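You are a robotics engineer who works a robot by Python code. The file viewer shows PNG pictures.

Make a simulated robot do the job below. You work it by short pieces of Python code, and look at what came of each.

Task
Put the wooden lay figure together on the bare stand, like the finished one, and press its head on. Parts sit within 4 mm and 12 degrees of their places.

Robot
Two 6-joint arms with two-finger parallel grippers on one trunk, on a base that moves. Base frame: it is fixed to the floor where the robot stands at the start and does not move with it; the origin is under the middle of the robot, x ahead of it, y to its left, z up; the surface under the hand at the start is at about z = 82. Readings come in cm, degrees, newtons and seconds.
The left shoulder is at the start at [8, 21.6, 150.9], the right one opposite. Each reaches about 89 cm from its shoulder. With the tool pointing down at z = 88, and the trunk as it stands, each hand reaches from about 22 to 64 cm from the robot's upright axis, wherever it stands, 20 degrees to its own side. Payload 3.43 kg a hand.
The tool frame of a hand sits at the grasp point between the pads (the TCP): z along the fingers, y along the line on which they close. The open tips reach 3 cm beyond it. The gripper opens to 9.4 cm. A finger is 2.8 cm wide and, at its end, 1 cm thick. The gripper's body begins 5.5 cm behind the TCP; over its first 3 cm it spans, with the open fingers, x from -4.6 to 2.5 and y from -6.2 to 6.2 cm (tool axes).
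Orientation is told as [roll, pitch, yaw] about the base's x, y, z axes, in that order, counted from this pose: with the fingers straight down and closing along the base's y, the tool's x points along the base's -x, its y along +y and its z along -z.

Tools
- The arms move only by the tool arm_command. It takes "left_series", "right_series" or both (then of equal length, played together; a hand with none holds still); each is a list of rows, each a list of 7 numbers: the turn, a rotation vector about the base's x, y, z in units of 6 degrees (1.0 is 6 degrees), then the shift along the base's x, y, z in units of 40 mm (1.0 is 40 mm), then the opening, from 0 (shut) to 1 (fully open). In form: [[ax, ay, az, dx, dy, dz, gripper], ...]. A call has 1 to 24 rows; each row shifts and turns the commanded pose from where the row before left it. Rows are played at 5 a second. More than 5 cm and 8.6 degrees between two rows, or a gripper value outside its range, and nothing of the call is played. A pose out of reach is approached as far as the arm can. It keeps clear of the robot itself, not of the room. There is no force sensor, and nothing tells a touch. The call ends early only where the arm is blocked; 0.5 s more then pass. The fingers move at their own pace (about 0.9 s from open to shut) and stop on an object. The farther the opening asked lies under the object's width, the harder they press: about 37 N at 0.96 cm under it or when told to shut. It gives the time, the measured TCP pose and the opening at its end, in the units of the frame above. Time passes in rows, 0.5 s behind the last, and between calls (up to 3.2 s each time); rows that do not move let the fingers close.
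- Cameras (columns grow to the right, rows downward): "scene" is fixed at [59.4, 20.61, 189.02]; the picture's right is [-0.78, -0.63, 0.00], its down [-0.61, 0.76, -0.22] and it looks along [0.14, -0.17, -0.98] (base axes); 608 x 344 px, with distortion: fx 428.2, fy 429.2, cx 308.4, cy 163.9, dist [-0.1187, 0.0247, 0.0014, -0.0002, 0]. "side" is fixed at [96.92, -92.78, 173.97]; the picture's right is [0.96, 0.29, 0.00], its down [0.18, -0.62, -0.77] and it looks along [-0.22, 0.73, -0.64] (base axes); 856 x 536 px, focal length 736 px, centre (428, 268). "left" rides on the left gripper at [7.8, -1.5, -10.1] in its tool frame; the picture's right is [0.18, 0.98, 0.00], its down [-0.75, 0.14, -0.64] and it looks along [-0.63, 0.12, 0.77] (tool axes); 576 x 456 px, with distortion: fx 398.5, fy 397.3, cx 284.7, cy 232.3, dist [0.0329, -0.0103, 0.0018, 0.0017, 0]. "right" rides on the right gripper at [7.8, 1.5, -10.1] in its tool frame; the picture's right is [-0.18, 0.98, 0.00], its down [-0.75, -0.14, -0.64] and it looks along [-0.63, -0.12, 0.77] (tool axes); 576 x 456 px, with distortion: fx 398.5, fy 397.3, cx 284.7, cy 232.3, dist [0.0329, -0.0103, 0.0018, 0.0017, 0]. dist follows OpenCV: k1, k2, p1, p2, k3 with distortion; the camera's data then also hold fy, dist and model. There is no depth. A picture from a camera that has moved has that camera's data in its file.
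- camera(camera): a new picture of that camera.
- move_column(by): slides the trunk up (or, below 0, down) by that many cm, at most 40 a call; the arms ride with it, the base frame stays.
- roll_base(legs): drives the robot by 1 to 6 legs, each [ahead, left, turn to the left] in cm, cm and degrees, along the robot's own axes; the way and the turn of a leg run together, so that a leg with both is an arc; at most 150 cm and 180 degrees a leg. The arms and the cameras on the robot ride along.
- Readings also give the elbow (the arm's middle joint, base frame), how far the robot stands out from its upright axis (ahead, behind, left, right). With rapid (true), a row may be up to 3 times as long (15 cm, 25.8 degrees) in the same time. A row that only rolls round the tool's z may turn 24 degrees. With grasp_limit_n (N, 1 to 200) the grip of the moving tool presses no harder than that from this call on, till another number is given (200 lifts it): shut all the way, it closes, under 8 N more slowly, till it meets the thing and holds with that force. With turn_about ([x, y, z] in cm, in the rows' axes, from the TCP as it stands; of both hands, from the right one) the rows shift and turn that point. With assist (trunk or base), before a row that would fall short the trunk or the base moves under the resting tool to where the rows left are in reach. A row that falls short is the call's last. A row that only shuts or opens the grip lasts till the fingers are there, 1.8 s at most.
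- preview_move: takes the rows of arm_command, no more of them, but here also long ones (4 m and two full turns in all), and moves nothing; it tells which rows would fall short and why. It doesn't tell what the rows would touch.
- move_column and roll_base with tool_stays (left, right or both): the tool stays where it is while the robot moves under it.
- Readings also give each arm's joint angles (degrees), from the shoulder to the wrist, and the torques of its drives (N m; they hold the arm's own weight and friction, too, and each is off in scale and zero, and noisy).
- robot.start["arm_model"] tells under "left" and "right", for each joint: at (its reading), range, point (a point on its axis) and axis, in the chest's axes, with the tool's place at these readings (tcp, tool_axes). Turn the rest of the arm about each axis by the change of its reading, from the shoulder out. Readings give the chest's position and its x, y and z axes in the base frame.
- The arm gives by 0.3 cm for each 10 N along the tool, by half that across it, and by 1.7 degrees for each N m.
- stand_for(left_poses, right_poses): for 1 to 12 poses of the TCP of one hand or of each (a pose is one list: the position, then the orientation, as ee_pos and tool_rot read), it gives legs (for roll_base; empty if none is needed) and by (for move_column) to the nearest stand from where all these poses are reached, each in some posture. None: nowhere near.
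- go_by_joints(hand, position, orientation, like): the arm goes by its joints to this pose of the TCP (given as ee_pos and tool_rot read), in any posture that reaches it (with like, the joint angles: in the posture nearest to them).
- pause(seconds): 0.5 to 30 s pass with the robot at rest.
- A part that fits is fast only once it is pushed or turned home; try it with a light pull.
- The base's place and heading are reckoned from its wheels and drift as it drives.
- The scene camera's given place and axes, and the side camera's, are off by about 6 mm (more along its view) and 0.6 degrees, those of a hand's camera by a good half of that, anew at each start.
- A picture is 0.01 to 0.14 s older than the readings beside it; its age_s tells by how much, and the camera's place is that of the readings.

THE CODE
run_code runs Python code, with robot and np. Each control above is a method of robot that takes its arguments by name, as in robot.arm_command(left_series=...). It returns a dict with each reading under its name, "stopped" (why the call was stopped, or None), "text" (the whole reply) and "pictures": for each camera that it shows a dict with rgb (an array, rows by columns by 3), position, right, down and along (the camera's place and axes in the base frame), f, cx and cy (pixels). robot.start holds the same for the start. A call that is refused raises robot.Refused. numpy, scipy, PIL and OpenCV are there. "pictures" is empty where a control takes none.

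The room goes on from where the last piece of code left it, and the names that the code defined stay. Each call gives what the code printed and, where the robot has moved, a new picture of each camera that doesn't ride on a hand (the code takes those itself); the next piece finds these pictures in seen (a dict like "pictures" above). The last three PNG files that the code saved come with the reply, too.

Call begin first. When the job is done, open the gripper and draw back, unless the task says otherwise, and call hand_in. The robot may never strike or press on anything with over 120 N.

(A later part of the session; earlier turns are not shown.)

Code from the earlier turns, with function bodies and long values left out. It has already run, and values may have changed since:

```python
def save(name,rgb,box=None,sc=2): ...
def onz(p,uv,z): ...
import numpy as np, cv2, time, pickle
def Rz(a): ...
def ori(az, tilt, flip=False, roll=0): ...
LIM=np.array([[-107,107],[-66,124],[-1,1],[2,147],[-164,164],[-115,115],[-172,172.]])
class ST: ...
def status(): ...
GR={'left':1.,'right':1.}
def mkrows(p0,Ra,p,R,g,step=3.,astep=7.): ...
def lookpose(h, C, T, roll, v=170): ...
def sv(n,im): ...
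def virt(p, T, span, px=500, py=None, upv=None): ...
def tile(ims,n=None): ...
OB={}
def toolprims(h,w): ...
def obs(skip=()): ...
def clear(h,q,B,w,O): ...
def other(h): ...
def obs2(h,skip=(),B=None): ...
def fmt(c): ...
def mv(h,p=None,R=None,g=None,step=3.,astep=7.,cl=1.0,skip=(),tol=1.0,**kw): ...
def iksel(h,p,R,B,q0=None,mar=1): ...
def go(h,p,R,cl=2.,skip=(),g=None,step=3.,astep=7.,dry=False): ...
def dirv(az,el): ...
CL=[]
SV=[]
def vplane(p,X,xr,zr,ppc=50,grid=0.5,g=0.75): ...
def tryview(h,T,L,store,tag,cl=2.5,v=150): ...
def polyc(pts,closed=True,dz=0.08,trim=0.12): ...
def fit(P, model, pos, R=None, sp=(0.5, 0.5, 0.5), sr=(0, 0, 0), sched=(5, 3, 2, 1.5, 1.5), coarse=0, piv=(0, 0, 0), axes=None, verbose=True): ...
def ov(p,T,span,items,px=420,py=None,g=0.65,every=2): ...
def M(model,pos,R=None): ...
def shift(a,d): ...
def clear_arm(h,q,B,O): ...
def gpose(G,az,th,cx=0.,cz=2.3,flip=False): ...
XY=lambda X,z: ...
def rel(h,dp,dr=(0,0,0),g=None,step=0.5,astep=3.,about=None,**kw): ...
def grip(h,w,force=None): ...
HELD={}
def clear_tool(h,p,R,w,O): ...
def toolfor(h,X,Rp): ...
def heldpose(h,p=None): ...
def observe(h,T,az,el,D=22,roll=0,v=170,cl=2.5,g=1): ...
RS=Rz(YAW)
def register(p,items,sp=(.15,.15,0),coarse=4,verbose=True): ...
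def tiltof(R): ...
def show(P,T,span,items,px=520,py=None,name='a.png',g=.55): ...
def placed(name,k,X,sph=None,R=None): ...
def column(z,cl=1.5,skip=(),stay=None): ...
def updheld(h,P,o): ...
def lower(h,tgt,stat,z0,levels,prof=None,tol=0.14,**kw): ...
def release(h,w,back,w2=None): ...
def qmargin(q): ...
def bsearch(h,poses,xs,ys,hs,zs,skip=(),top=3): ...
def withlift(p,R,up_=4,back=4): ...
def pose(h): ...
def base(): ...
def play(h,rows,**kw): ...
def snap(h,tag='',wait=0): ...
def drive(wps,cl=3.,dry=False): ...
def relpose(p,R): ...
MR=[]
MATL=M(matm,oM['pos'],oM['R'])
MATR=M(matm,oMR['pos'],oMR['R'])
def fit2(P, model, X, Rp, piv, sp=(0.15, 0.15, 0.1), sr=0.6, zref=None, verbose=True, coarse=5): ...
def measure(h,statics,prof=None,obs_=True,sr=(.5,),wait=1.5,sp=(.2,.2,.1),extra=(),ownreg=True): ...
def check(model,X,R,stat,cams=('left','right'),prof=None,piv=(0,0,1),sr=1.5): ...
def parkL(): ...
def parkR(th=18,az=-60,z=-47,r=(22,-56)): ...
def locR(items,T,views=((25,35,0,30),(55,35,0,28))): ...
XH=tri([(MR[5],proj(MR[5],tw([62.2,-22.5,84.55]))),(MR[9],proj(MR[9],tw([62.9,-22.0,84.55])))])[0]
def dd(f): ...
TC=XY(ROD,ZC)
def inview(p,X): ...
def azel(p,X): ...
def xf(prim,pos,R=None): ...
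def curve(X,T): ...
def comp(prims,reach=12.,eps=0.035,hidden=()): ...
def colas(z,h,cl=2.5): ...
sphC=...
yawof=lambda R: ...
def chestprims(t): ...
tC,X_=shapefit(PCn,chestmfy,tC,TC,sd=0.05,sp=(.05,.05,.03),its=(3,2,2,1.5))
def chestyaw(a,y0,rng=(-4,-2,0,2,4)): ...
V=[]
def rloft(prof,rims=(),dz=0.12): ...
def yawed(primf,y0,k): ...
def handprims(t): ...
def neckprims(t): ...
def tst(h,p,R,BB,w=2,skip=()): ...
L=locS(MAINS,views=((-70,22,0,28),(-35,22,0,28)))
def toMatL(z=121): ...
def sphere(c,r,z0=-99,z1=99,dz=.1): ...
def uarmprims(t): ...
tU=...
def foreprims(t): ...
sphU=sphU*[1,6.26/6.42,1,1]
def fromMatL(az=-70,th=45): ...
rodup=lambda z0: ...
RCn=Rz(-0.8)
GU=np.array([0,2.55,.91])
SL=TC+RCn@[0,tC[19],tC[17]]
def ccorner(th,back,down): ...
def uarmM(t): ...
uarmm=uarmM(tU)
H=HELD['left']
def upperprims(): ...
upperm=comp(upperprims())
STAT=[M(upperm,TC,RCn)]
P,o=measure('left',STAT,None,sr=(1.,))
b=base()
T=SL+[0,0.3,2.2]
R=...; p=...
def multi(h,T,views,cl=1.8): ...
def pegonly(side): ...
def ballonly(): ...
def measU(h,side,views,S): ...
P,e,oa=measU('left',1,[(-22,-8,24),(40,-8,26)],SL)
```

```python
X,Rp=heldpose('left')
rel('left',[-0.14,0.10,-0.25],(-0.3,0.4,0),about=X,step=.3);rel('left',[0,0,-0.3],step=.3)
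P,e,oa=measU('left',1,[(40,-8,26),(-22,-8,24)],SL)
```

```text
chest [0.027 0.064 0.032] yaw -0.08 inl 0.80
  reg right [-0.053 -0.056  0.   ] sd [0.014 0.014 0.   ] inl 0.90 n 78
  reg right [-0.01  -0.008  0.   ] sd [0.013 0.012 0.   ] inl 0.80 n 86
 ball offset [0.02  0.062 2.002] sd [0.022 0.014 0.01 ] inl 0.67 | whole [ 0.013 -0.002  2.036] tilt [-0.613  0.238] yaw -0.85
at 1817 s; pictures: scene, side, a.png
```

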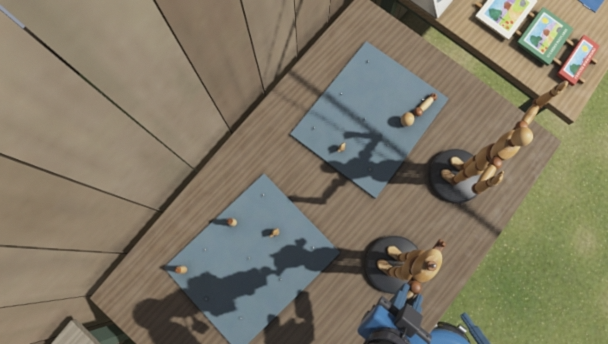

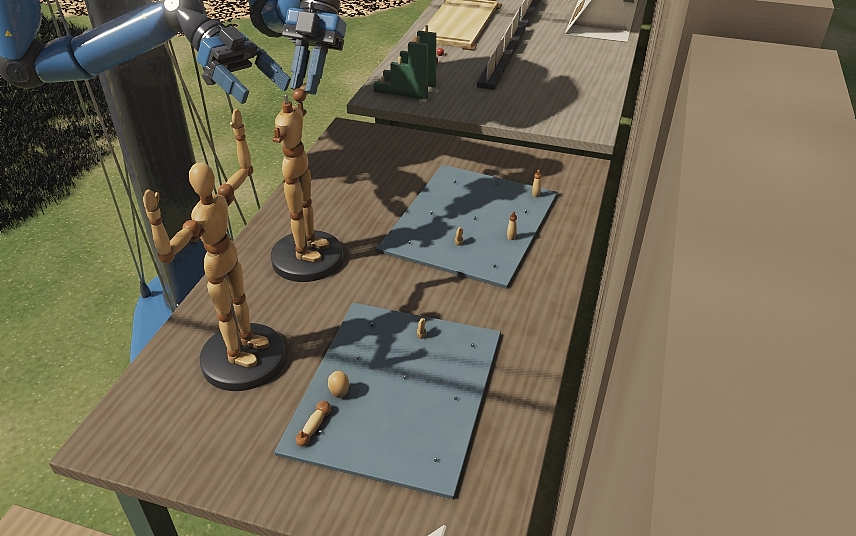

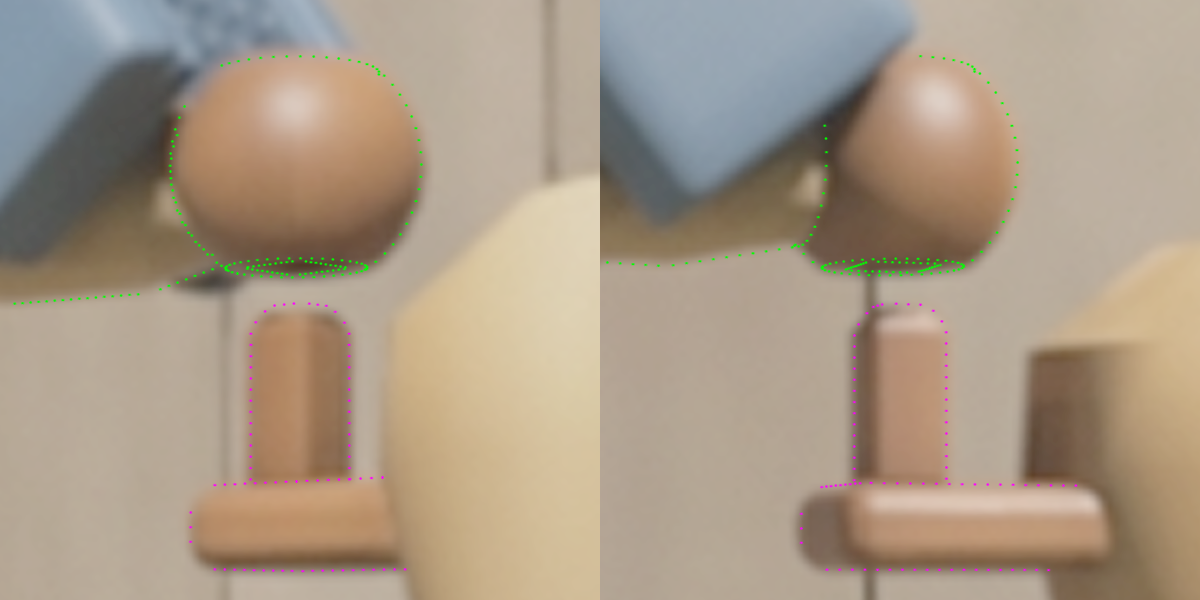

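```python
updheld('left',P,oa)
observe('right',SL+[0,1.5,1.2],8,-2,24,cl=2)
rel('left',[-0.01,-0.03,-0.15],step=.15)
P,o,ok=lower('left',SL,STAT,1.87,[1.2,0.6,0.1],None,ownreg=False,tol=.2,sr=(1.,))
show(P,SL+[0,1.5,1],12,[M(H['model'],o['pos'],o['R'])]+STAT,px=700);status()
```

```text
reg right [-0.035 -0.013  0.   ] sd [0.008 0.007 0.   ] inl 0.70 n 316
  view left [ 0.031 -0.032 -0.074] inl 0.51 n 209
  view right [ 0.051 -0.008  0.315] inl 0.63 n 316
level 1.2 offset [-0.119  0.011  1.311] tilt [-0.373  0.368] slip [-0.038 -0.026  0.038]
  reg right [-0.014  0.003  0.   ] sd [0.009 0.007 0.   ] inl 0.62 n 315
  view left [ 0.032 -0.033 -0.219] inl 0.55 n 209
  view right [-0.02   0.01   0.147] inl 0.63 n 314
level 0.6 offset [-0.059  0.007  0.739] tilt [-0.518  0.514] slip [ 0.004 -0.037 -0.012]
  reg right [0.005 0.027 0.   ] sd [0.01  0.009 0.   ] inl 0.53 n 315
  view left [ 0.032 -0.034 -0.325] inl 0.57 n 209
  view right [ 0.043 -0.015  0.035] inl 0.59 n 313
level 0.1 offset [-0.048 -0.075  0.189] tilt [-0.609  0.589] slip [-0.049 -0.032  0.018]
left [ 43.65  14.01 115.46] [ -1.8 -38.1 -90.5] w 1.75 q [  -8.2   10.4    0.   117.6   30.8 -101.5  -38.4]
right [ 32.4   10.91 114.57] [-18.4 -59.5  28.3] w 9.4 q [-18.4 -19.1   0.  134.   20.7 -57.  -32. ]
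base [ -3.72   37.025 -29.732 149.8  ] [-2.7, 35.98, -31.0] t 1827.7
at 1828 s; pictures: scene, side, a.png
```

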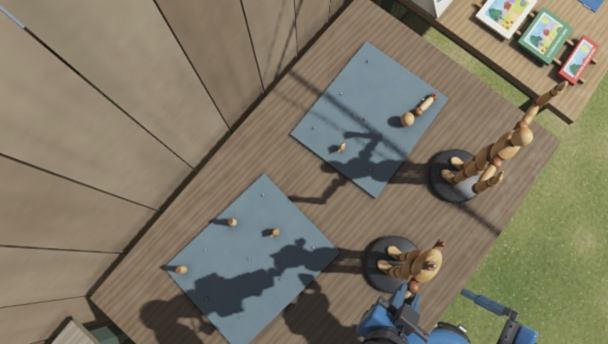

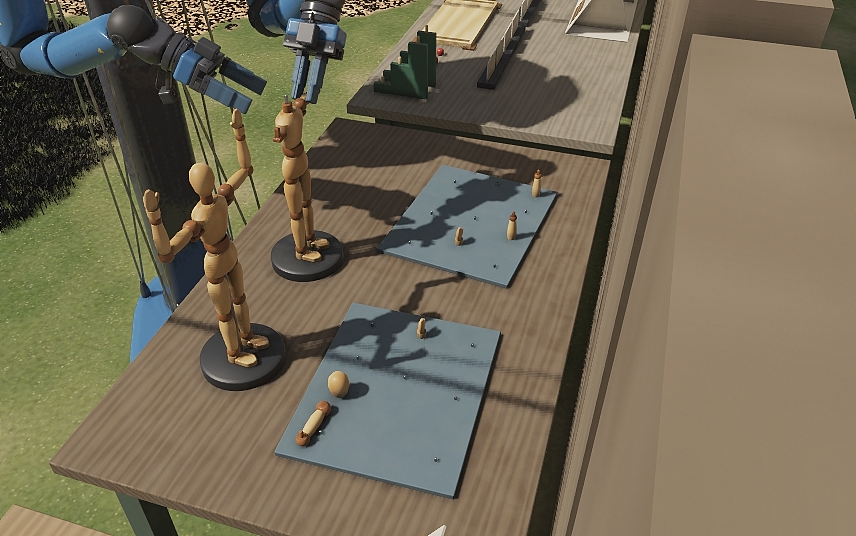

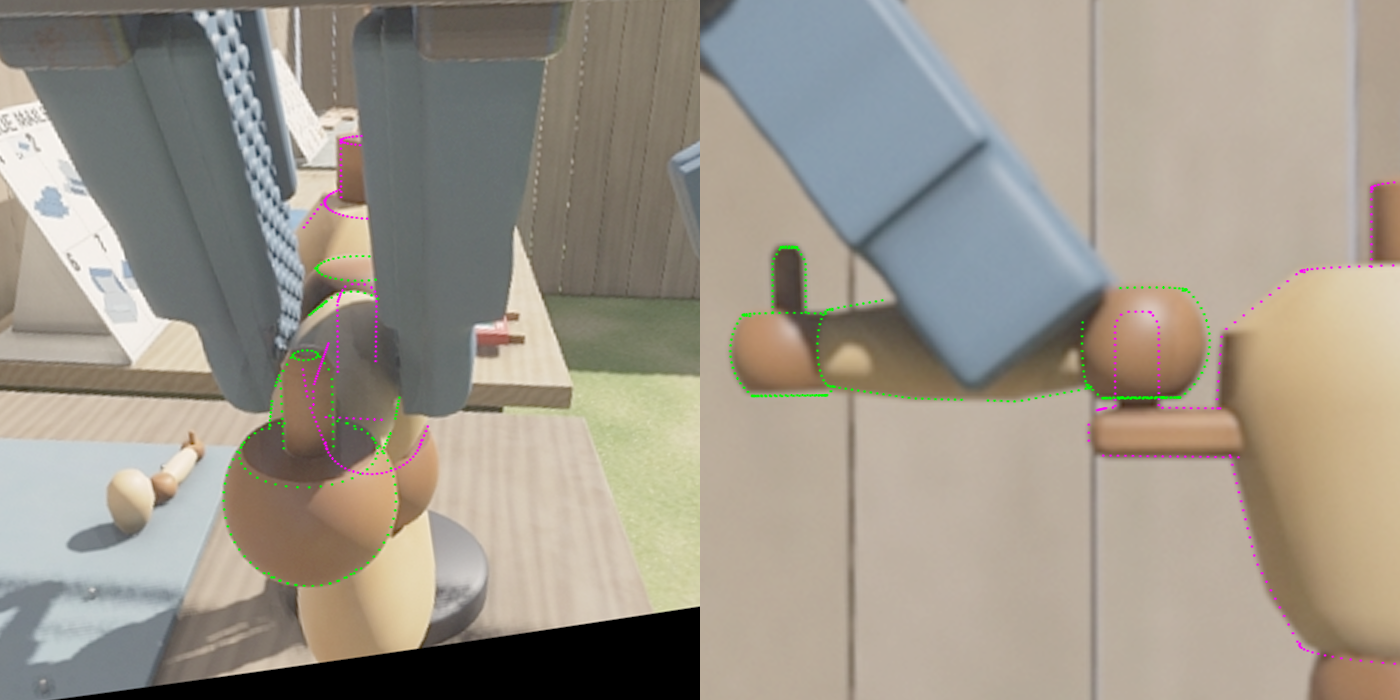

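```python
rel('left',[0,0.02,-0.22],step=0.1)
P,o=measure('left',STAT,None,ownreg=False,sr=(1.,));print(o['pos']-SL,tiltof(o['R']))
im0=ov(P[1],SL+[0,1.5,1],12,[],700,400)
R=pose('left')[1];u=-R[:,2]
Hh=release('left',3.2,[np.array([0,.3,1.0]),np.array([0,1.5,4.0])])
P,o=check(uarmm,SL,RS,STAT,piv=(0,0,.9),sr=2)
RUn=o['R'];XUn=o['pos'];placed('uarmL',None,SL,sphU,RUn)
sv('b.png',tile([im0,ov(P[1],SL+[0,1.5,1],12,[],700,400)],1))
show(P,SL+[0,1.5,1],14,[M(uarmm,o['pos'],o['R'])]+STAT,px=700);status()
```

```text
reg right [ 0.011 -0.011  0.   ] sd [0.01  0.008 0.   ] inl 0.60 n 315
  view left [ 0.034 -0.036 -0.391] inl 0.58 n 209
  view right [ 0.074 -0.003  0.636] inl 0.47 n 316
[-0.03  -0.046 -0.025] [0.008 0.764]
  reg left [-0.107 -0.106  0.   ] sd [0.008 0.013 0.   ] inl 0.54 n 335
  reg right [ 0.003 -0.008  0.   ] sd [0.01  0.008 0.   ] inl 0.62 n 316
  view left [ 0.046 -0.003 -1.158] inl 0.82 n 227
  view right [ 0.042 -0.007  0.173] inl 0.57 n 364
placed offset [-0.064 -0.043 -0.005] tilt [0.032 1.343]
left [ 43.73  15.88 120.06] [ -1.9 -38.1 -90.5] w 3.25 q [  -6.1   13.6    0.   123.4   33.2 -110.   -34.9]
right [ 32.41  10.88 114.56] [-18.4 -59.5  28.3] w 9.4 q [-18.4 -19.1   0.  134.   20.7 -57.  -32. ]
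base [ -3.719  36.985 -29.737 149.8  ] [-2.7, 35.98, -31.0] t 1835.9
at 1836 s; pictures: scene, side, b.png, a.png
```

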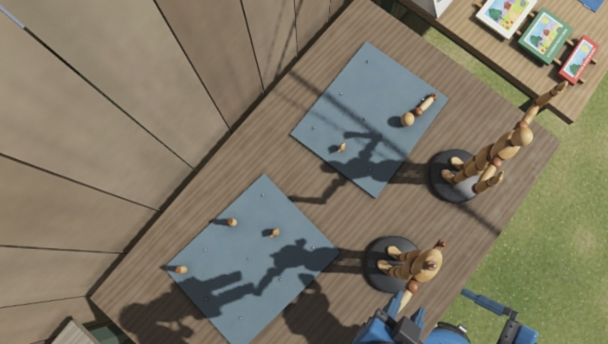

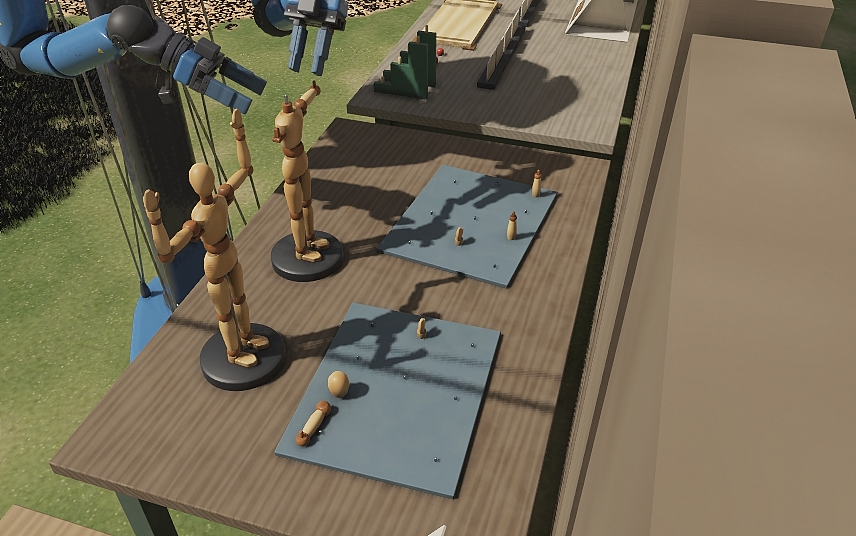

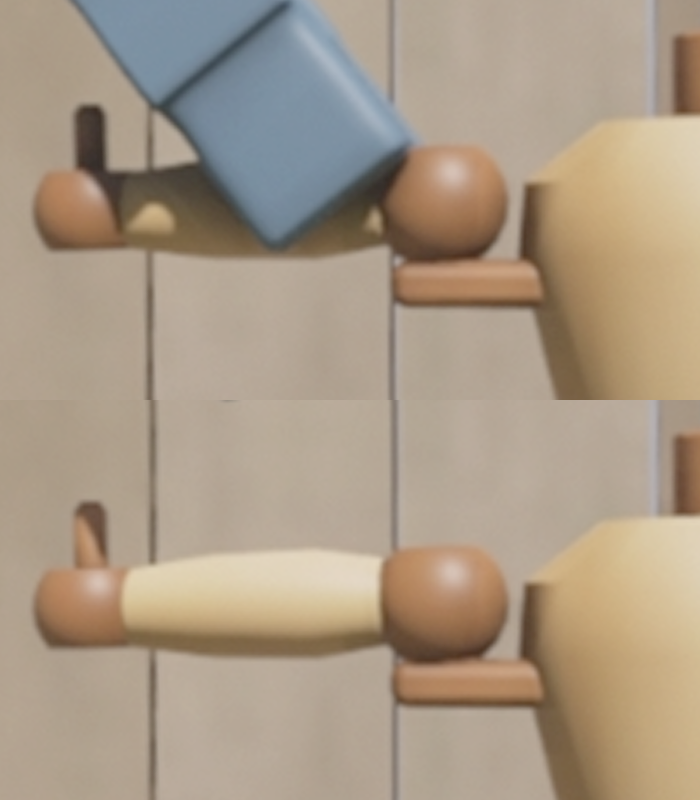

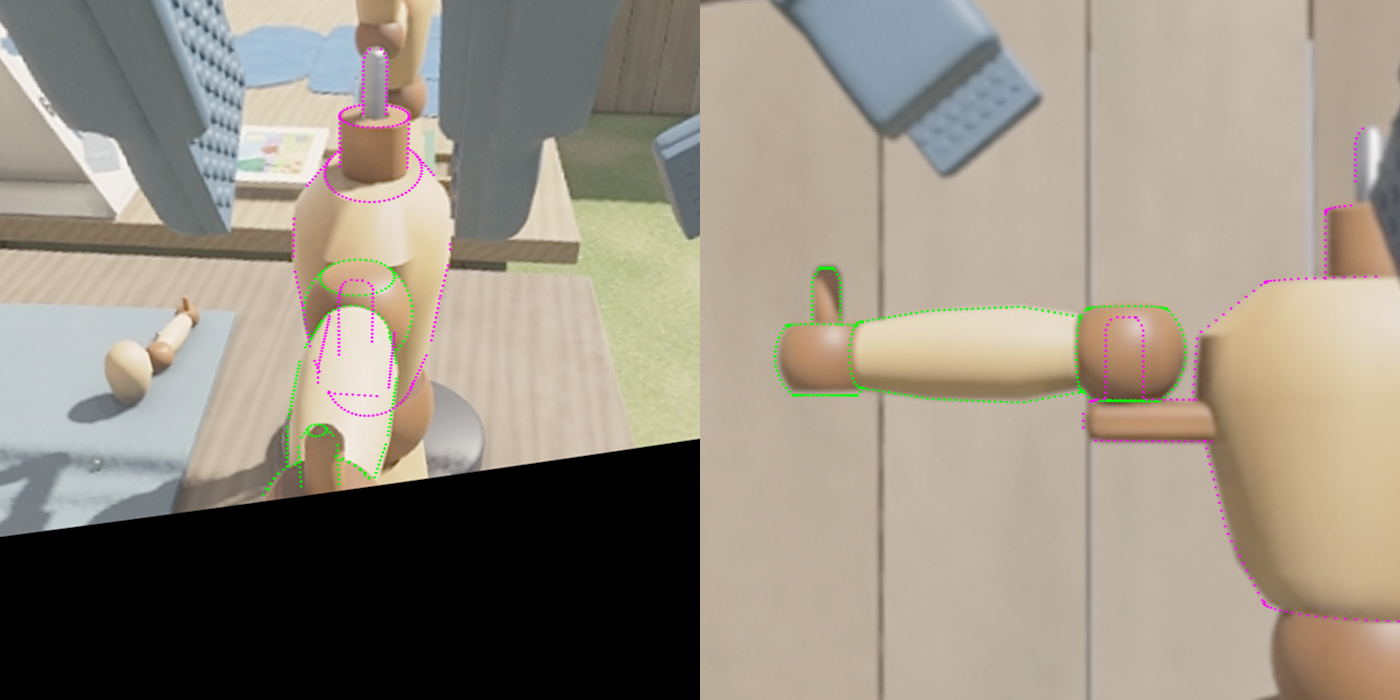

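```python
XS_=np.array([61.2,-27.1,83.]);yR=np.degrees(np.arctan2(-6.0,-.9))-90
PUR=[p for p in MR if inview(p,XS_+[-.4,-3,1])];print([azel(p,XS_+[-.4,-3,1]) for p in PUR])
o=fit(PUR,uarmm,XS_,Rz(yR),sp=(.4,.4,.02),sr=(0,0,4),coarse=8);XUR=o['pos'];RUR=o['R'];yR=yawof(RUR);print(yR)
sv('a.png',tile([ov(p,XUR+RUR@[0,3.2,1],11,[M(uarmm,XUR,RUR)],400,330) for p in PUR[:6]],3))
placed('uarmR',None,XUR,sphU,RUR)
GV=np.array([0,2.65,.91]);SR=TC+RCn@[0,-tC[19],tC[17]];RS2=RS@Rz(180);print(LIM)
for th in (0,10,20):
    cV=[0,0,2.29] if th==0 else ccorner(th,1.1,.71)
    p,R=gpose(XUR+RUR@GV,yR+90,th,cV[0],cV[2])
    print(th,'pick',bsearch('right',withlift(p,R),(-4,),(-30,-38,-46),(0,10,22,35),(122,128,134,140),skip=('uarmR',),top=4),fmt(min([c for c in clear_tool('right',p,R,3,obs(('uarmR',))) if c[2]!='table'])))
    p,R=gpose(SR+RS2@GV,-90.8,th,cV[0],cV[2])
    print('  place',bsearch('right',[(p,R),(p+[0,0,4],R)],(-12,-16,-20,-24,-28),(0,8,16,24,32),(0,-15),(150.4,),top=5),fmt(min(clear_tool('right',p,R,3,obs()))))
```

```text
[(83, 79, 22), (53, 76, 18), (55, 58, 23)]
  fit [ 61.016 -27.007  82.987] dx [-0.184  0.093 -0.013  1.42 ] sd [0.007 0.008 0.014 0.103] inl 0.53 n 763
172.88884488370402
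[[-107.  107.]
 [ -66.  124.]
 [  -1.    1.]
 [   2.  147.]
 [-164.  164.]
 [-115.  115.]
 [-172.  172.]]
0 pick [(np.float64(8.04), (-4, -46, 10, 122), np.float64(4.9), 10), (np.float64(7.66), (-4, -46, 22, 134), np.float64(3.9), 17), (np.float64(7.51), (-4, -46, 22, 128), np.float64(5.2), 8), (np.float64(7.42), (-4, -46, 35, 134), np.float64(4.7), 9)] 3.6 fin+/head
  place [(np.float64(9.71), (-24, 32, -15, 150.4), np.float64(10.4), 12), (np.float64(9.57), (-24, 16, -15, 150.4), np.float64(10.3), 11), (np.float64(9.53), (-20, 0, -15, 150.4), np.float64(9.8), 11), (np.float64(9.14), (-24, 24, -15, 150.4), np.float64(10.3), 10), (np.float64(9.02), (-28, 8, 0, 150.4), np.float64(10.0), 9)] 1.1 tip-/chest
10 pick [(np.float64(4.51), (-4, -46, 22, 128), np.float64(2.6), 6), (np.float64(4.28), (-4, -46, 35, 134), np.float64(2.5), 6), (np.float64(4.08), (-4, -46, 35, 140), np.float64(0.4), 17), (np.float64(3.68), (-4, -38, 10, 128), np.float64(1.1), 8)] 3.3 fin+/head
  place [(np.float64(9.68), (-24, 32, -15, 150.4), np.float64(12.8), 11), (np.float64(9.6), (-24, 16, -15, 150.4), np.float64(12.6), 11), (np.float64(9.2), (-28, 8, 0, 150.4), np.float64(12.3), 10), (np.float64(9.18), (-24, 24, -15, 150.4), np.float64(12.7), 10), (np.float64(8.39), (-28, 32, 0, 150.4), np.float64(12.7), 7)] 1.3 tip-/chest
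20 pick [(np.float64(1.03), (-4, -30, 35, 140), np.float64(-1.1), 7), (np.float64(0.95), (-4, -30, 22, 134), np.float64(0.2), 3), (np.float64(0.87), (-4, -30, 10, 128), np.float64(0.5), 1), (np.float64(0.52), (-4, -30, 0, 122), np.float64(-0.2), 2)] 2.6 fin+/head
  place [(9.85, (-24, 32, -15, 150.4), np.float64(13.1), 12), (np.float64(9.54), (-24, 24, -15, 150.4), np.float64(13.1), 11), (np.float64(8.72), (-28, 32, 0, 150.4), np.float64(12.8), 8), (np.float64(8.3), (-28, 16, 0, 150.4), np.float64(13.0), 7), (np.float64(8.08), (-28, 24, 0, 150.4), np.float64(12.8), 6)] 1.3 tip-/chest
at 1836 s; pictures: a.png
```

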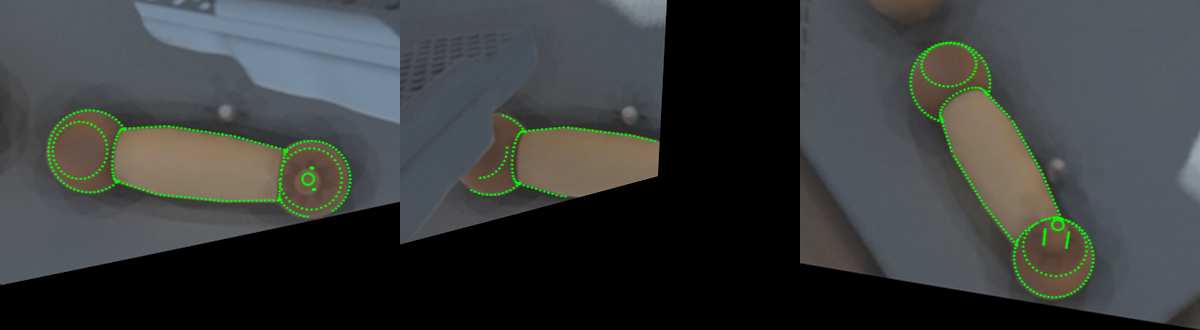

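```python
Tt_=XUR+RUR@[0,3.2,1]
ob_=[(virt(PUR[0],Tt_,11,400,330),(226,113)),(virt(PUR[1],Tt_,11,400,330),(229,115)),(virt(PUR[2],Tt_,11,400,330),(257,164))]
for v,uv in ob_: X=onz(v,uv,83.7);print(X,RUR.T@(X-XUR))
PINR=np.mean([onz(v,uv,83.7) for v,uv in ob_],0);OB['pinsR']=np.array([[PINR[0],PINR[1],83.45,.28]])
for gy in (2.65,2.3,2.15):
    GV=np.array([0,gy,.91]);p,R=gpose(XUR+RUR@GV,yR+90,0,0,2.32)
    print(gy,[fmt(c) for c in sorted(clear_tool('right',p,R,2.8,obs(('uarmR',))))[:4]])
print(bsearch('right',withlift(p,R),(-4,-6),(-44,-48,-52,-56),(15,22,30,38),(126,129,132,135,138),skip=('uarmR','pinsR'),top=8))
```

```text
[ 62.05  -30.876  83.7  ] [-1.505  3.711  0.713]
[ 62.035 -30.968  83.7  ] [-1.502  3.804  0.713]
[ 62.056 -30.925  83.7  ] [-1.517  3.759  0.713]
2.65 ['-0.4 tip+/pinsR', '0.2 tip+/table', '0.2 tip-/table', '2.2 fin+/pinsR']
2.3 ['-0.2 tip+/pinsR', '0.2 tip+/table', '0.2 tip-/table', '2.2 fin+/pinsR']
2.15 ['-0.1 tip+/pinsR', '0.2 tip+/table', '0.2 tip-/table', '2.2 fin+/pinsR']
[(np.float64(9.35), (-4, -56, 30, 126), np.float64(5.8), 12), (np.float64(9.0), (-4, -56, 30, 129), np.float64(5.3), 16), (np.float64(8.98), (-4, -56, 38, 132), np.float64(5.4), 14), (np.float64(8.92), (-6, -56, 38, 129), np.float64(5.3), 13), (np.float64(8.9), (-4, -52, 22, 126), np.float64(5.1), 13), (np.float64(8.8), (-6, -56, 30, 126), np.float64(5.1), 13), (np.float64(8.69), (-4, -56, 38, 129), np.float64(5.9), 9), (np.float64(8.57), (-4, -52, 30, 129), np.float64(5.4), 11)]
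at 1836 s; pictures: none, as the robot has not moved
```

```python
print(dd(toolprims))
for th in (14,18):
    GV=np.array([0,2.1,.91]);cV=ccorner(th,1.15,.71)
    p,R=gpose(XUR+RUR@GV,yR+90,th,cV[0],cV[2])
    print(th,cV,[fmt(c) for c in sorted(clear_tool('right',p,R,2.8,obs(('uarmR',))))[:5]])
    print(bsearch('right',withlift(p,R,3,3),(-4,),(-52,-58,-64,-70,-76),(22,32,42,52,62),(122,126,130,134),skip=('uarmR','pinsR'),top=6))
```

```text
SG h [] =>('g', 'w'); 2 / =>a; (-2.6, -5.7, -11) (2.6, 5.7, -5.5) (-4.6, -3.5, -9.8) (-2.5, 3.5, -5.5) ('body', 'box') =>bx; ((1, '+'), (-1, '-')) FOR =>('sg', 'n'); sorted ('sg', 'a') * ('sg', 'a') 1.0 + * () =>y; -1.4 y 0 [] 0.3 1.4 y 1 [] 3.0 bx tip n + =>None; sorted ('sg', 'a') * ('sg', 'a') 1.6 + * () =>y; -1.5 y 0 [] -5.5 1.5 y 1 [] 0.3 bx fin n + =>None; 8.6 -1.6 g * -11.4 8.6 -1.6 g * -11.3 2.1 3 -0.5 g * -13.2 8.4 -1.6 g * -12.8 1.2 (0, 0, -14) (0, 0, -20.5) 3.6 (0, 0, -20.4) (0, 0, -20.5) 5.0 ('cam', 'camarm', 'flange', 'wrist') =>cp; ('bx', 'cp') RET;
14 [np.float64(0.11239536890683999), 0, np.float64(2.5893002142836603)] ['0.1 tip+/pinsR', '0.2 tip+/table', '0.2 tip-/table', '2.5 fin+/head', '2.7 tip-/pinsR']
[(np.float64(5.1), (-4, -64, 52, 126), np.float64(3.3), 7), (np.float64(4.95), (-4, -70, 62, 122), np.float64(4.4), 3), (np.float64(4.48), (-4, -58, 42, 126), np.float64(3.1), 5), (np.float64(4.15), (-4, -52, 42, 134), np.float64(1.3), 10), (np.float64(3.92), (-4, -52, 32, 126), np.float64(2.5), 5), (np.float64(3.64), (-4, -52, 42, 130), np.float64(3.0), 3)]
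18 [np.float64(0.08688294025436094), 0, np.float64(2.6801194169616305)] ['0.2 tip+/table', '0.2 tip-/table', '0.3 tip+/pinsR', '2.2 fin+/head', '2.5 fin-/head']
[(np.float64(2.79), (-4, -64, 52, 122), np.float64(2.6), 2), (np.float64(2.58), (-4, -52, 42, 134), np.float64(-0.4), 10), (np.float64(2.18), (-4, -52, 42, 130), np.float64(1.6), 3), (np.float64(2.17), (-4, -52, 32, 126), np.float64(0.3), 6), (np.float64(1.28), (-4, -58, 42, 126), np.float64(0.8), 3)]
at 1836 s; pictures: none, as the robot has not moved
```

```python
print(yawof(MATL['R']),yawof(MATR['R']),MATL['pos'],MATR['pos'])
for k,v in list(globals().items()):
    if isinstance(v,np.ndarray) and v.shape==(3,3) and abs(v[2,2]-1)<.01 and abs(np.linalg.det(v)-1)<.01: print(k,round(yawof(v),1),end='; ')
print();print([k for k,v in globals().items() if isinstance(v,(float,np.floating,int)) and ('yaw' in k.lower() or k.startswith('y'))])
XHR=np.array([70.7,-6.6,83.])
PHR=[p for p in MR+CL+SV+V+L if inview(p,XHR+[0,0,2])];print([azel(p,XHR+[0,0,2]) for p in PHR])
sv('a.png',tile([ov(p,XHR+[0,0,2],8,[],260,260) for p in PHR[:12]],6))
save('b.png',robot.start['pictures']['scene']['rgb'],(150,30,500,344),3)
```

```text
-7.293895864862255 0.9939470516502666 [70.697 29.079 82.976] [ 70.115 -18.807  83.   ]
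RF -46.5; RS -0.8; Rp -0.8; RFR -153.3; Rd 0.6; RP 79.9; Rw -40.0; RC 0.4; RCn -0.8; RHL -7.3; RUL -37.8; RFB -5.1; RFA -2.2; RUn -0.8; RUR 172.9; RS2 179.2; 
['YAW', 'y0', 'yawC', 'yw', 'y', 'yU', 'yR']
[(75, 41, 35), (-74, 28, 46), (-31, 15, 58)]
at 1836 s; pictures: a.png, b.png
```

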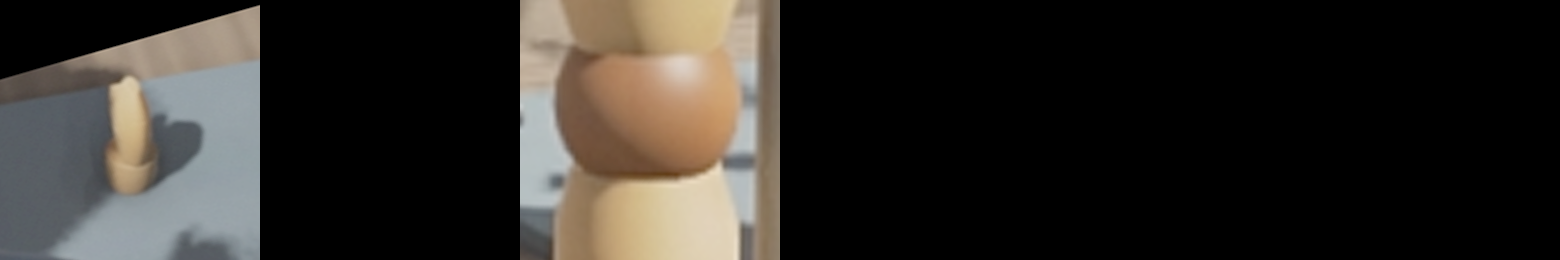

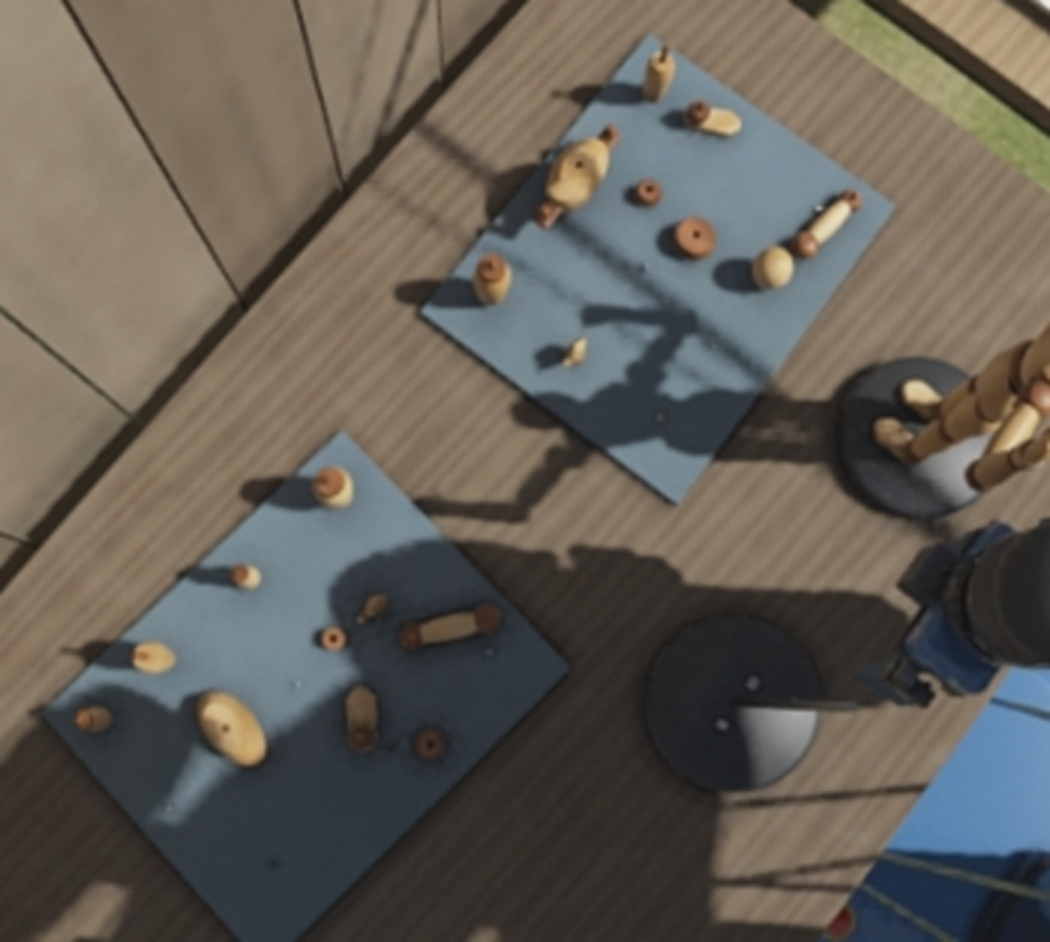

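```python
def setchest(yw,arms=('A',)):
    global RCn
    RCn=Rz(yw);placed('chest',None,TC,sphC,RCn)
    for k in arms:
        s=1 if k=='A' else -1
        placed('uarm'+k,None,TC+RCn@[0,s*tC[19],tC[17]],sphU,Rz(yw+(0 if s>0 else 180)))
OB.pop('uarmL',None);setchest(-0.8)
b=base();cF=ccorner(46,0,.71)
def forkpose(yw,az,th=46,r=3.7,s=1): return gpose(TC+Rz(yw)@[0,s*(tC[19]+r),tC[17]+.91],az,th,cF[0],cF[2])
for yw,az in [(-.8,-90),(-15,-102),(-30,-112),(-45,-122),(-60,-128),(-60,-135),(-75,-135)]:
    setchest(yw);p,R=forkpose(yw,az)
    print(yw,az,tst('left',p,R,b),[fmt(c) for c in sorted(clear_tool('left',p,R,3.0,obs()))[:3]])
setchest(-0.8)
```

```text
-0.8 -90 (21, '15.3 fore/uarmA') ['0.5 tip-/uarmA', '0.5 tip+/uarmA', '0.9 fin+/uarmA']
-15 -102 (14, '15.0 fore/uarmA') ['0.4 tip-/uarmA', '0.5 tip+/uarmA', '0.9 fin+/uarmA']
-30 -112 (9, '14.7 fore/uarmA') ['0.4 tip-/uarmA', '0.5 tip+/uarmA', '0.7 fin+/uarmA']
-45 -122 (6, '14.5 fore/uarmA') ['0.3 tip-/uarmA', '0.5 tip+/uarmA', '0.6 fin+/uarmA']
-60 -128 (5, '14.7 fore/uarmA') ['0.1 tip-/uarmA', '0.2 fin+/uarmA', '0.3 tip+/uarmA']
-60 -135 (2, '14.2 fore/uarmA') ['0.2 tip-/uarmA', '0.4 tip+/uarmA', '0.5 fin+/uarmA']
-75 -135 (4, '14.9 fore/uarmA') ['-0.1 tip-/uarmA', '-0.1 fin+/uarmA', '0.0 tip+/uarmA']
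at 1836 s; pictures: none, as the robot has not moved
```

```python
observe('right',TC+[0,1,4],15,5,31,cl=2)
p,R=forkpose(-.8,-90)
grip('left',3.0)
print(mv('left',p+[0,0,3],R,cl=.3,step=1.));print(mv('left',p,R,cl=.25,step=.5))
def bodym(arms=('A',)):
    Pm=upperprims()
    for k in arms:
        s=1 if k=='A' else -1
        Pm+=[xf(q_,[0,s*tC[19],tC[17]],Rz(0 if s>0 else 180)) for q_ in uarmprims(tU)]
    return comp(Pm,14)
bodyA=bodym()
def arc(h,seq,f,n=None,step=.6):
    rows=[];p0,R0=pose(h)
    for (y0,a0),(y1,a1) in zip(seq,seq[1:]):
        n=int(np.ceil(max(abs(y1-y0)/3,abs(a1-a0)/4)))
        for t in np.linspace(0,1,n+1)[1:]:
            p,R=f(y0+(y1-y0)*t,a0+(a1-a0)*t);rows+=mkrows(p0,R0,p,R,GR[h],step,5);p0,R0=p,R
    r=play(h,rows)
    if r.get('stopped') or 'out of reach' in r['text']: print(r['text'][:400]);raise RuntimeError('arc')
    return pose(h)[0]-p0
print(arc('left',[(-.8,-90),(-15,-102)],forkpose))
def bodyyaw(P,model,y0,rng=(-4,0,4)):
    o=max([fit(P,model,TC,Rz(y0+d),sp=(.1,.1,.06),sr=(0,0,2),verbose=False) for d in rng],key=lambda o:o['inl']);print('yaw %.2f inl %.2f'%(yawof(o['R']),o['inl']),o['pos']-TC);return o
P=[snap('left','t',1.5),snap('right','t')];o=bodyyaw(P,bodyA,-12)
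show(P,TC+[0,2,4],22,[M(bodyA,o['pos'],o['R'])],px=600);status()
```

```text
(array([ 0.005, -0.024,  0.119]), array([-0.2  , -0.138, -0.05 ]))
(array([ 0.082,  0.077, -0.151]), array([-0.2  , -0.138, -0.05 ]))
[0.031 0.117 0.029]
yaw -11.12 inl 0.59 [ 0.08  -0.01   0.106]
left [ 45.96  15.52 115.24] [  -0.2  -45.8 -102.8] w 3.05 q [  -0.5   12.2    0.   111.4   44.  -101.4  -53.5]
right [ 25.73   2.82 115.21] [-14.3 -53.   31.3] w 9.4 q [ 10.8 -17.2   0.  137.9  42.2 -84.3 -55.9]
base [ -3.72   36.995 -29.737 149.8  ] [-2.7, 35.98, -31.0] t 1845.3
at 1845 s; pictures: scene, side, a.png
```

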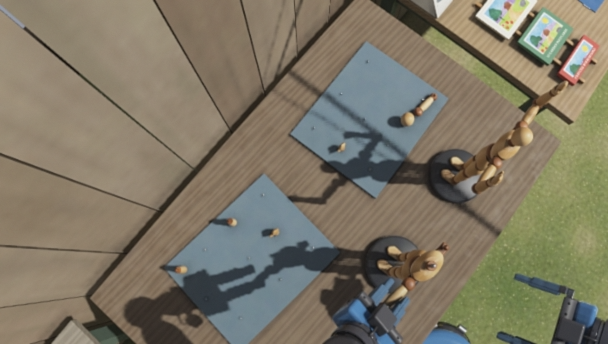

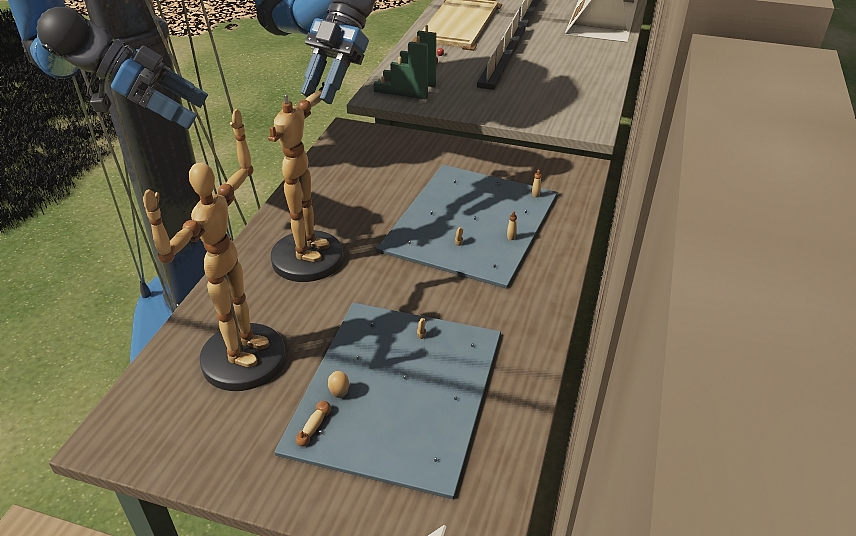

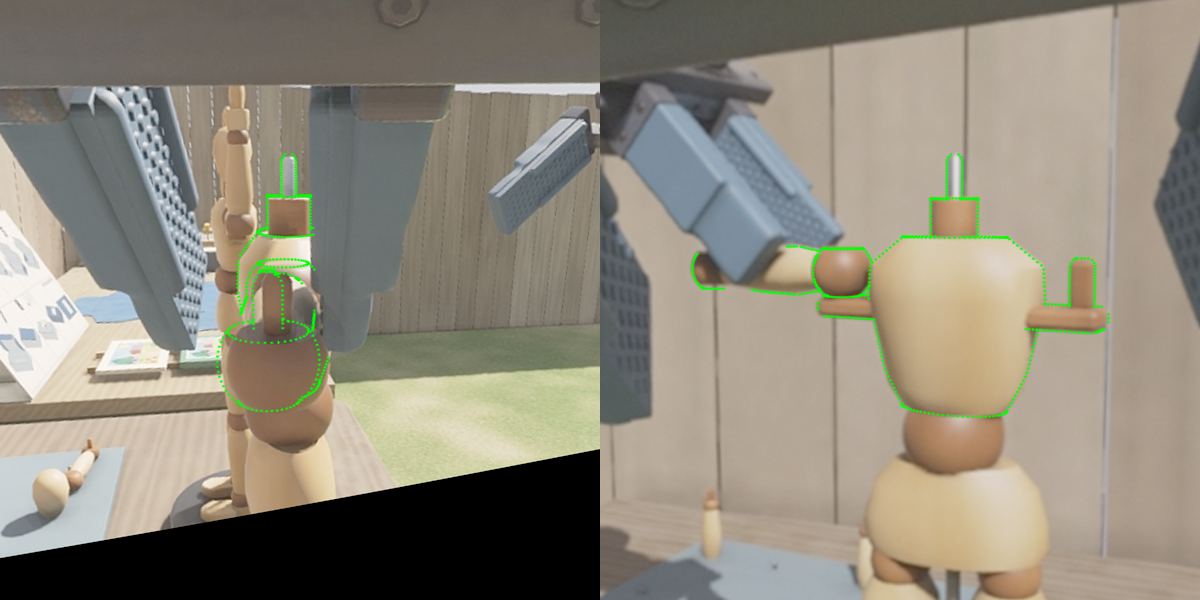

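```python
print(arc('left',[(-15,-102),(-30,-112),(-45,-122),(-62.5,-129)],forkpose))
P=[snap('left','t',1.5),snap('right','t')];o=bodyyaw(P,bodyA,-60)
setchest(yawof(o['R']))
grip('left',4.4)
R=pose('left')[1];rel('left',[0,0,1.5],step=.4);rel('left',-R[:,2]*1.5+[0,0,2],step=1)
status()
show(P,TC+[0,2,4],22,[M(bodyA,o['pos'],o['R'])],px=600)
```

```text
[-0.232 -0.325  0.059]
yaw -62.59 inl 0.60 [-0.018 -0.03   0.124]
left [ 52.2   11.45 119.77] [  -0.4  -46.1 -130.2] w 4.42 q [   0.1   36.     0.    81.3   51.7 -115.3  -75.3]
right [ 25.74   2.82 115.21] [-14.3 -53.   31.3] w 9.4 q [ 10.8 -17.2   0.  137.9  42.2 -84.3 -55.9]
base [ -3.82   36.993 -29.737 149.84 ] [-2.7, 35.98, -31.0] t 1854.4
at 1854 s; pictures: scene, side, a.png
```

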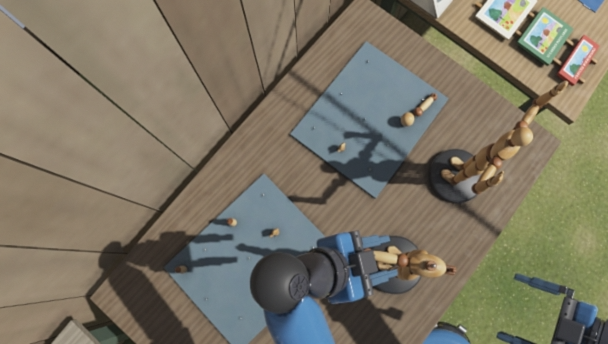

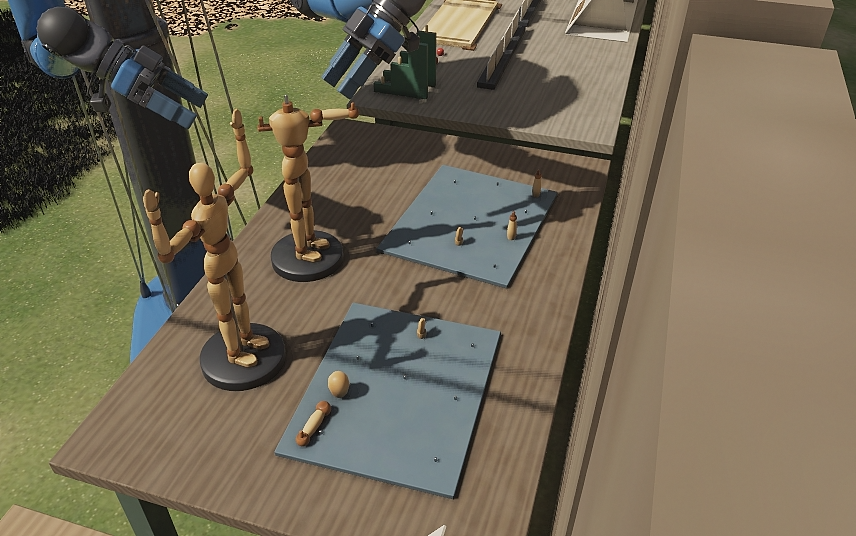

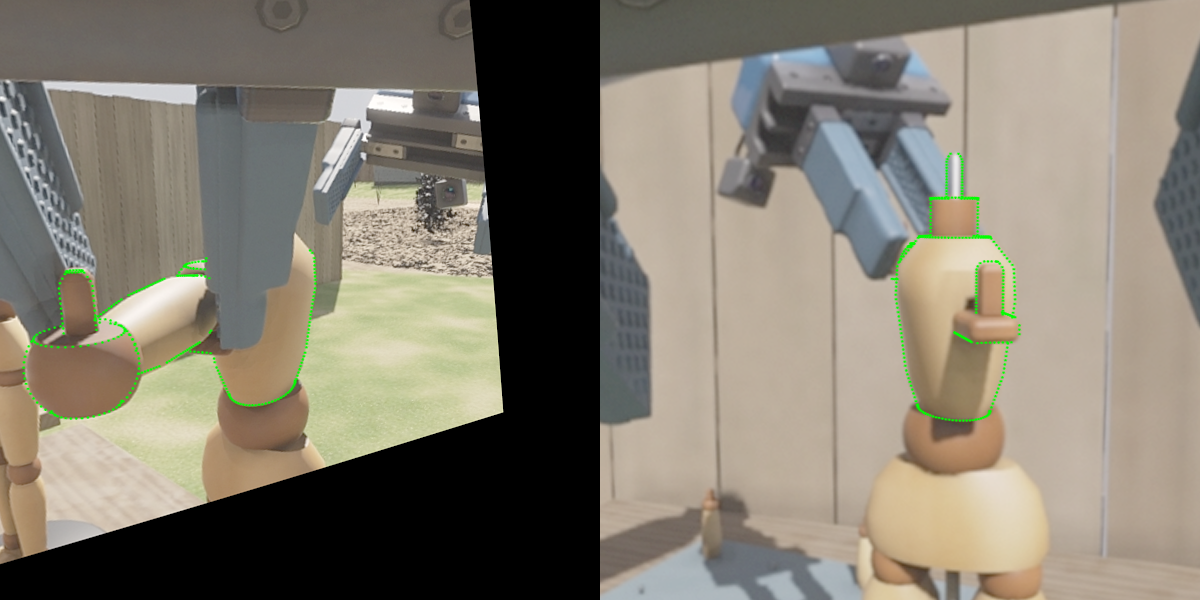

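```python
yC=yawof(RCn);GU2=np.array([0,2.45,.91]);cU=ccorner(38,.1,.71)
p,R=gpose(XUR+RUR@GU2,yR-90,38,cU[0],cU[2])
print([fmt(c) for c in sorted(clear_tool('right',p,R,3.0,obs(('uarmR',))))[:5]])
print(bsearch('right',withlift(p,R),(-4,-6),(-30,-38,-46),(0,10,22,30),(126,130,134,138),skip=('uarmR','pinsR'),top=6))
SB=TC+RCn@[0,-tC[19],tC[17]];RB=Rz(yC+180)
p,R=gpose(SB+RB@GU2,yC+90,38,cU[0],cU[2])
for B3 in [(-8,20,0),(-12,14,0),(-12,20,0),(-16,20,0),(-4,37,-30),(-8,37,-30),(-10,30,-20)]:
    BB=B3+(150.4,);T=SB+[0,0,2]
    print(B3,[tst('right',p+[0,0,dz],R,BB) for dz in (0,4)],[(az,tst('left',*lookpose('left',T-dirv(az,-6)*23,T,0,170),BB)) for az in (-100,-60,-25)])
```

```text
['0.2 tip+/table', '0.2 tip-/table', '0.5 tip-/pinsR', '1.6 fin-/pinsR', '2.3 fin+/table']
[(10.0, (-4, -30, 0, 138), np.float64(7.0), 20), (10.0, (-4, -30, 0, 134), np.float64(7.0), 28), (10.0, (-4, -30, 0, 130), np.float64(7.0), 23), (10.0, (-4, -38, 0, 134), np.float64(7.0), 23), (10.0, (-4, -38, 0, 130), np.float64(7.0), 29), (10.0, (-4, -46, 0, 130), np.float64(7.0), 19)]
(-8, 20, 0) [(8, '16.2 arm/column'), (4, '18.5 fore/fig')] [(-100, (17, '20.0 fore/uarmA')), (-60, (22, '18.2 arm/column')), (-25, (22, '1.0 arm/column'))]
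(-12, 14, 0) [(15, '16.6 fore/fig'), (11, '18.5 fore/fig')] [(-100, (11, '20.0 fore/uarmA')), (-60, (25, '17.4 arm/column')), (-25, (18, '11.0 arm/column'))]
(-12, 20, 0) [(14, '16.6 fore/fig'), (10, '18.5 fore/fig')] [(-100, (17, '20.0 fore/uarmA')), (-60, (27, '18.3 arm/column')), (-25, (25, '6.3 arm/column'))]
(-16, 20, 0) [(21, '16.6 fore/fig'), (13, '18.5 fore/fig')] [(-100, (18, '20.0 fore/uarmA')), (-60, (33, '19.3 arm/column')), (-25, (29, '10.0 arm/column'))]
(-4, 37, -30) [(14, '16.6 fore/fig'), (8, '18.5 fore/fig')] [(-100, (32, '20.0 fore/uarmA')), (-60, (17, '16.5 arm/column')), (-25, (33, '0.7 arm/column'))]
(-8, 37, -30) [(17, '16.6 fore/fig'), (11, '18.5 fore/fig')] [(-100, (30, '20.0 fore/uarmA')), (-60, (20, '18.1 arm/column')), (-25, (33, '5.9 arm/column'))]
(-10, 30, -20) [(18, '16.6 fore/fig'), (11, '18.5 fore/fig')] [(-100, (24, '20.0 fore/uarmA')), (-60, (20, '18.3 arm/column')), (-25, (28, '5.5 arm/column'))]
at 1854 s; pictures: none, as the robot has not moved
```

```python
def leaveL():
    print(parkR() if 'right' not in HELD else '')
    print(go('left',*relpose([39,22,-40],ori(25,30)),cl=3,g=1))
    b=base();drive([(b[0],b[1],0),(-4,20,0)]);print(parkL())
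leaveL()
drive([(-4,-38,0)])
print(go('right',[58,-46,112],ori(30,25),cl=4));column(138,cl=3)
status()
```

```text
(array([ 0.099, -0.166, -0.2  ]), array([ 0.101, -0.095,  0.174]))
(array([ 0.189, -0.042,  0.13 ]), array([ 0.   , -0.   ,  0.043]))
drive clearance (np.float64(7.5996833965298904), 'base', 'legs')
base [ -4.114  20.073  -0.485 149.79 ] []
(array([ 0.154, -0.079, -0.06 ]), array([-0.135, -0.179,  0.091]))
drive clearance (np.float64(9.611117085813312), 'base', 'legs')
base [ -3.8   -38.084  -0.066 149.99 ] []
(array([-0.112,  0.093, -0.11 ]), array([-0.357,  0.256, -0.178]))
left [ 8.95 14.77 85.71] [-0.1  0.1 78.8] w 9.37 q [  82.8   -4.2    0.   109.3    0.1 -105.2   -2.7]
right [ 57.38 -48.07 100.03] [ -0.1 -24.9  28.7] w 9.4 q [-11.5  23.5   0.   95.9   7.6 -95.7 -16.2]
base [ -3.889 -38.125  -0.066 138.05 ] [-4.37, -39.16, -1.3] t 1888.0
at 1888 s; pictures: scene, side
```

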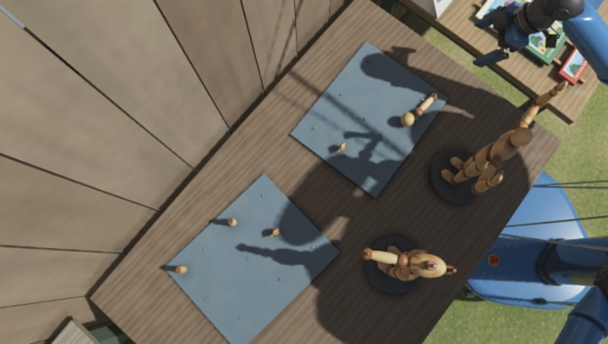

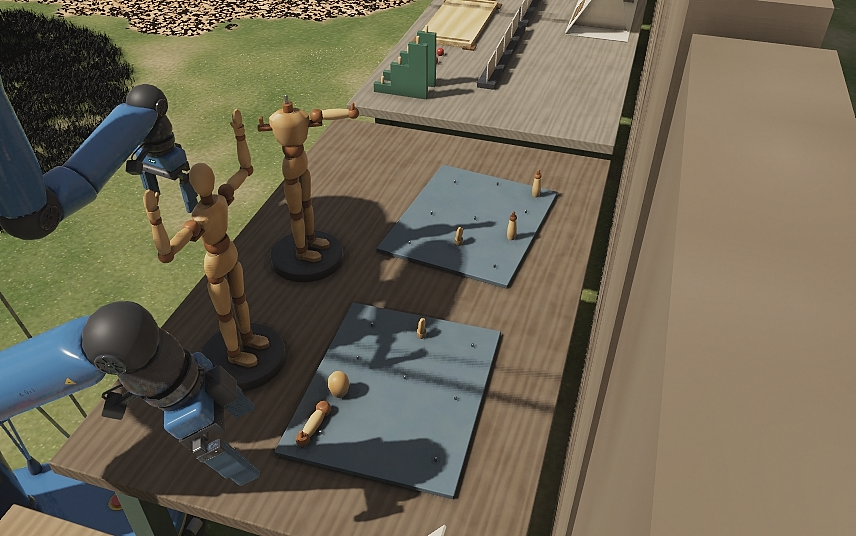

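```python
L=locR([M(uarmm,XUR,RUR)],XUR+RUR@[0,1,1],views=((55,38,0,28),(85,35,0,27)))
print(colas(131,'right'));status()
MR2=list(L)
tryview('right',XY(XH,85.3),[(60,15,0,23),(88,15,0,23)],MR2,'mr',2.5)
sv('a.png',tile([ov(p,XUR+RUR@[0,0,1],18,[M(uarmm,XUR,RUR)],400,400) for p in MR2],4))
sv('b.png',tile([vplane(p,XH,(-2.5,2.5),(82.5,88.5),90) for p in MR2[len(L):]],2))
```

```text
coarse [0.383 0.43 ] inl 0.67 n 321
  coarse [-0.105  0.491] inl 0.49 n 315
  tri z err 0.1357535652331876
  yaw -0.6332668021687554 inl 0.65 n 346
drift [-0.044 -0.755  0.   ] yaw -0.4963027313970815 inl 0.70 sd [0.005 0.007 0.037]
131.0
left [ 8.92 14.84 78.69] [-0.1  0.1 78.8] w 9.37 q [  82.9   -4.1    0.   109.4    0.1 -105.4   -2.8]
right [ 59.66 -40.4   93.9 ] [ -5.  -26.1  95.7] w 9.4 q [ -12.5   38.5    0.    71.8   25.8 -101.1  -76.3]
base [ -3.695 -37.841   0.43  130.69 ] [-4.37, -39.16, -1.3] t 1897.0
at 1905 s; pictures: scene, side, a.png, b.png
```

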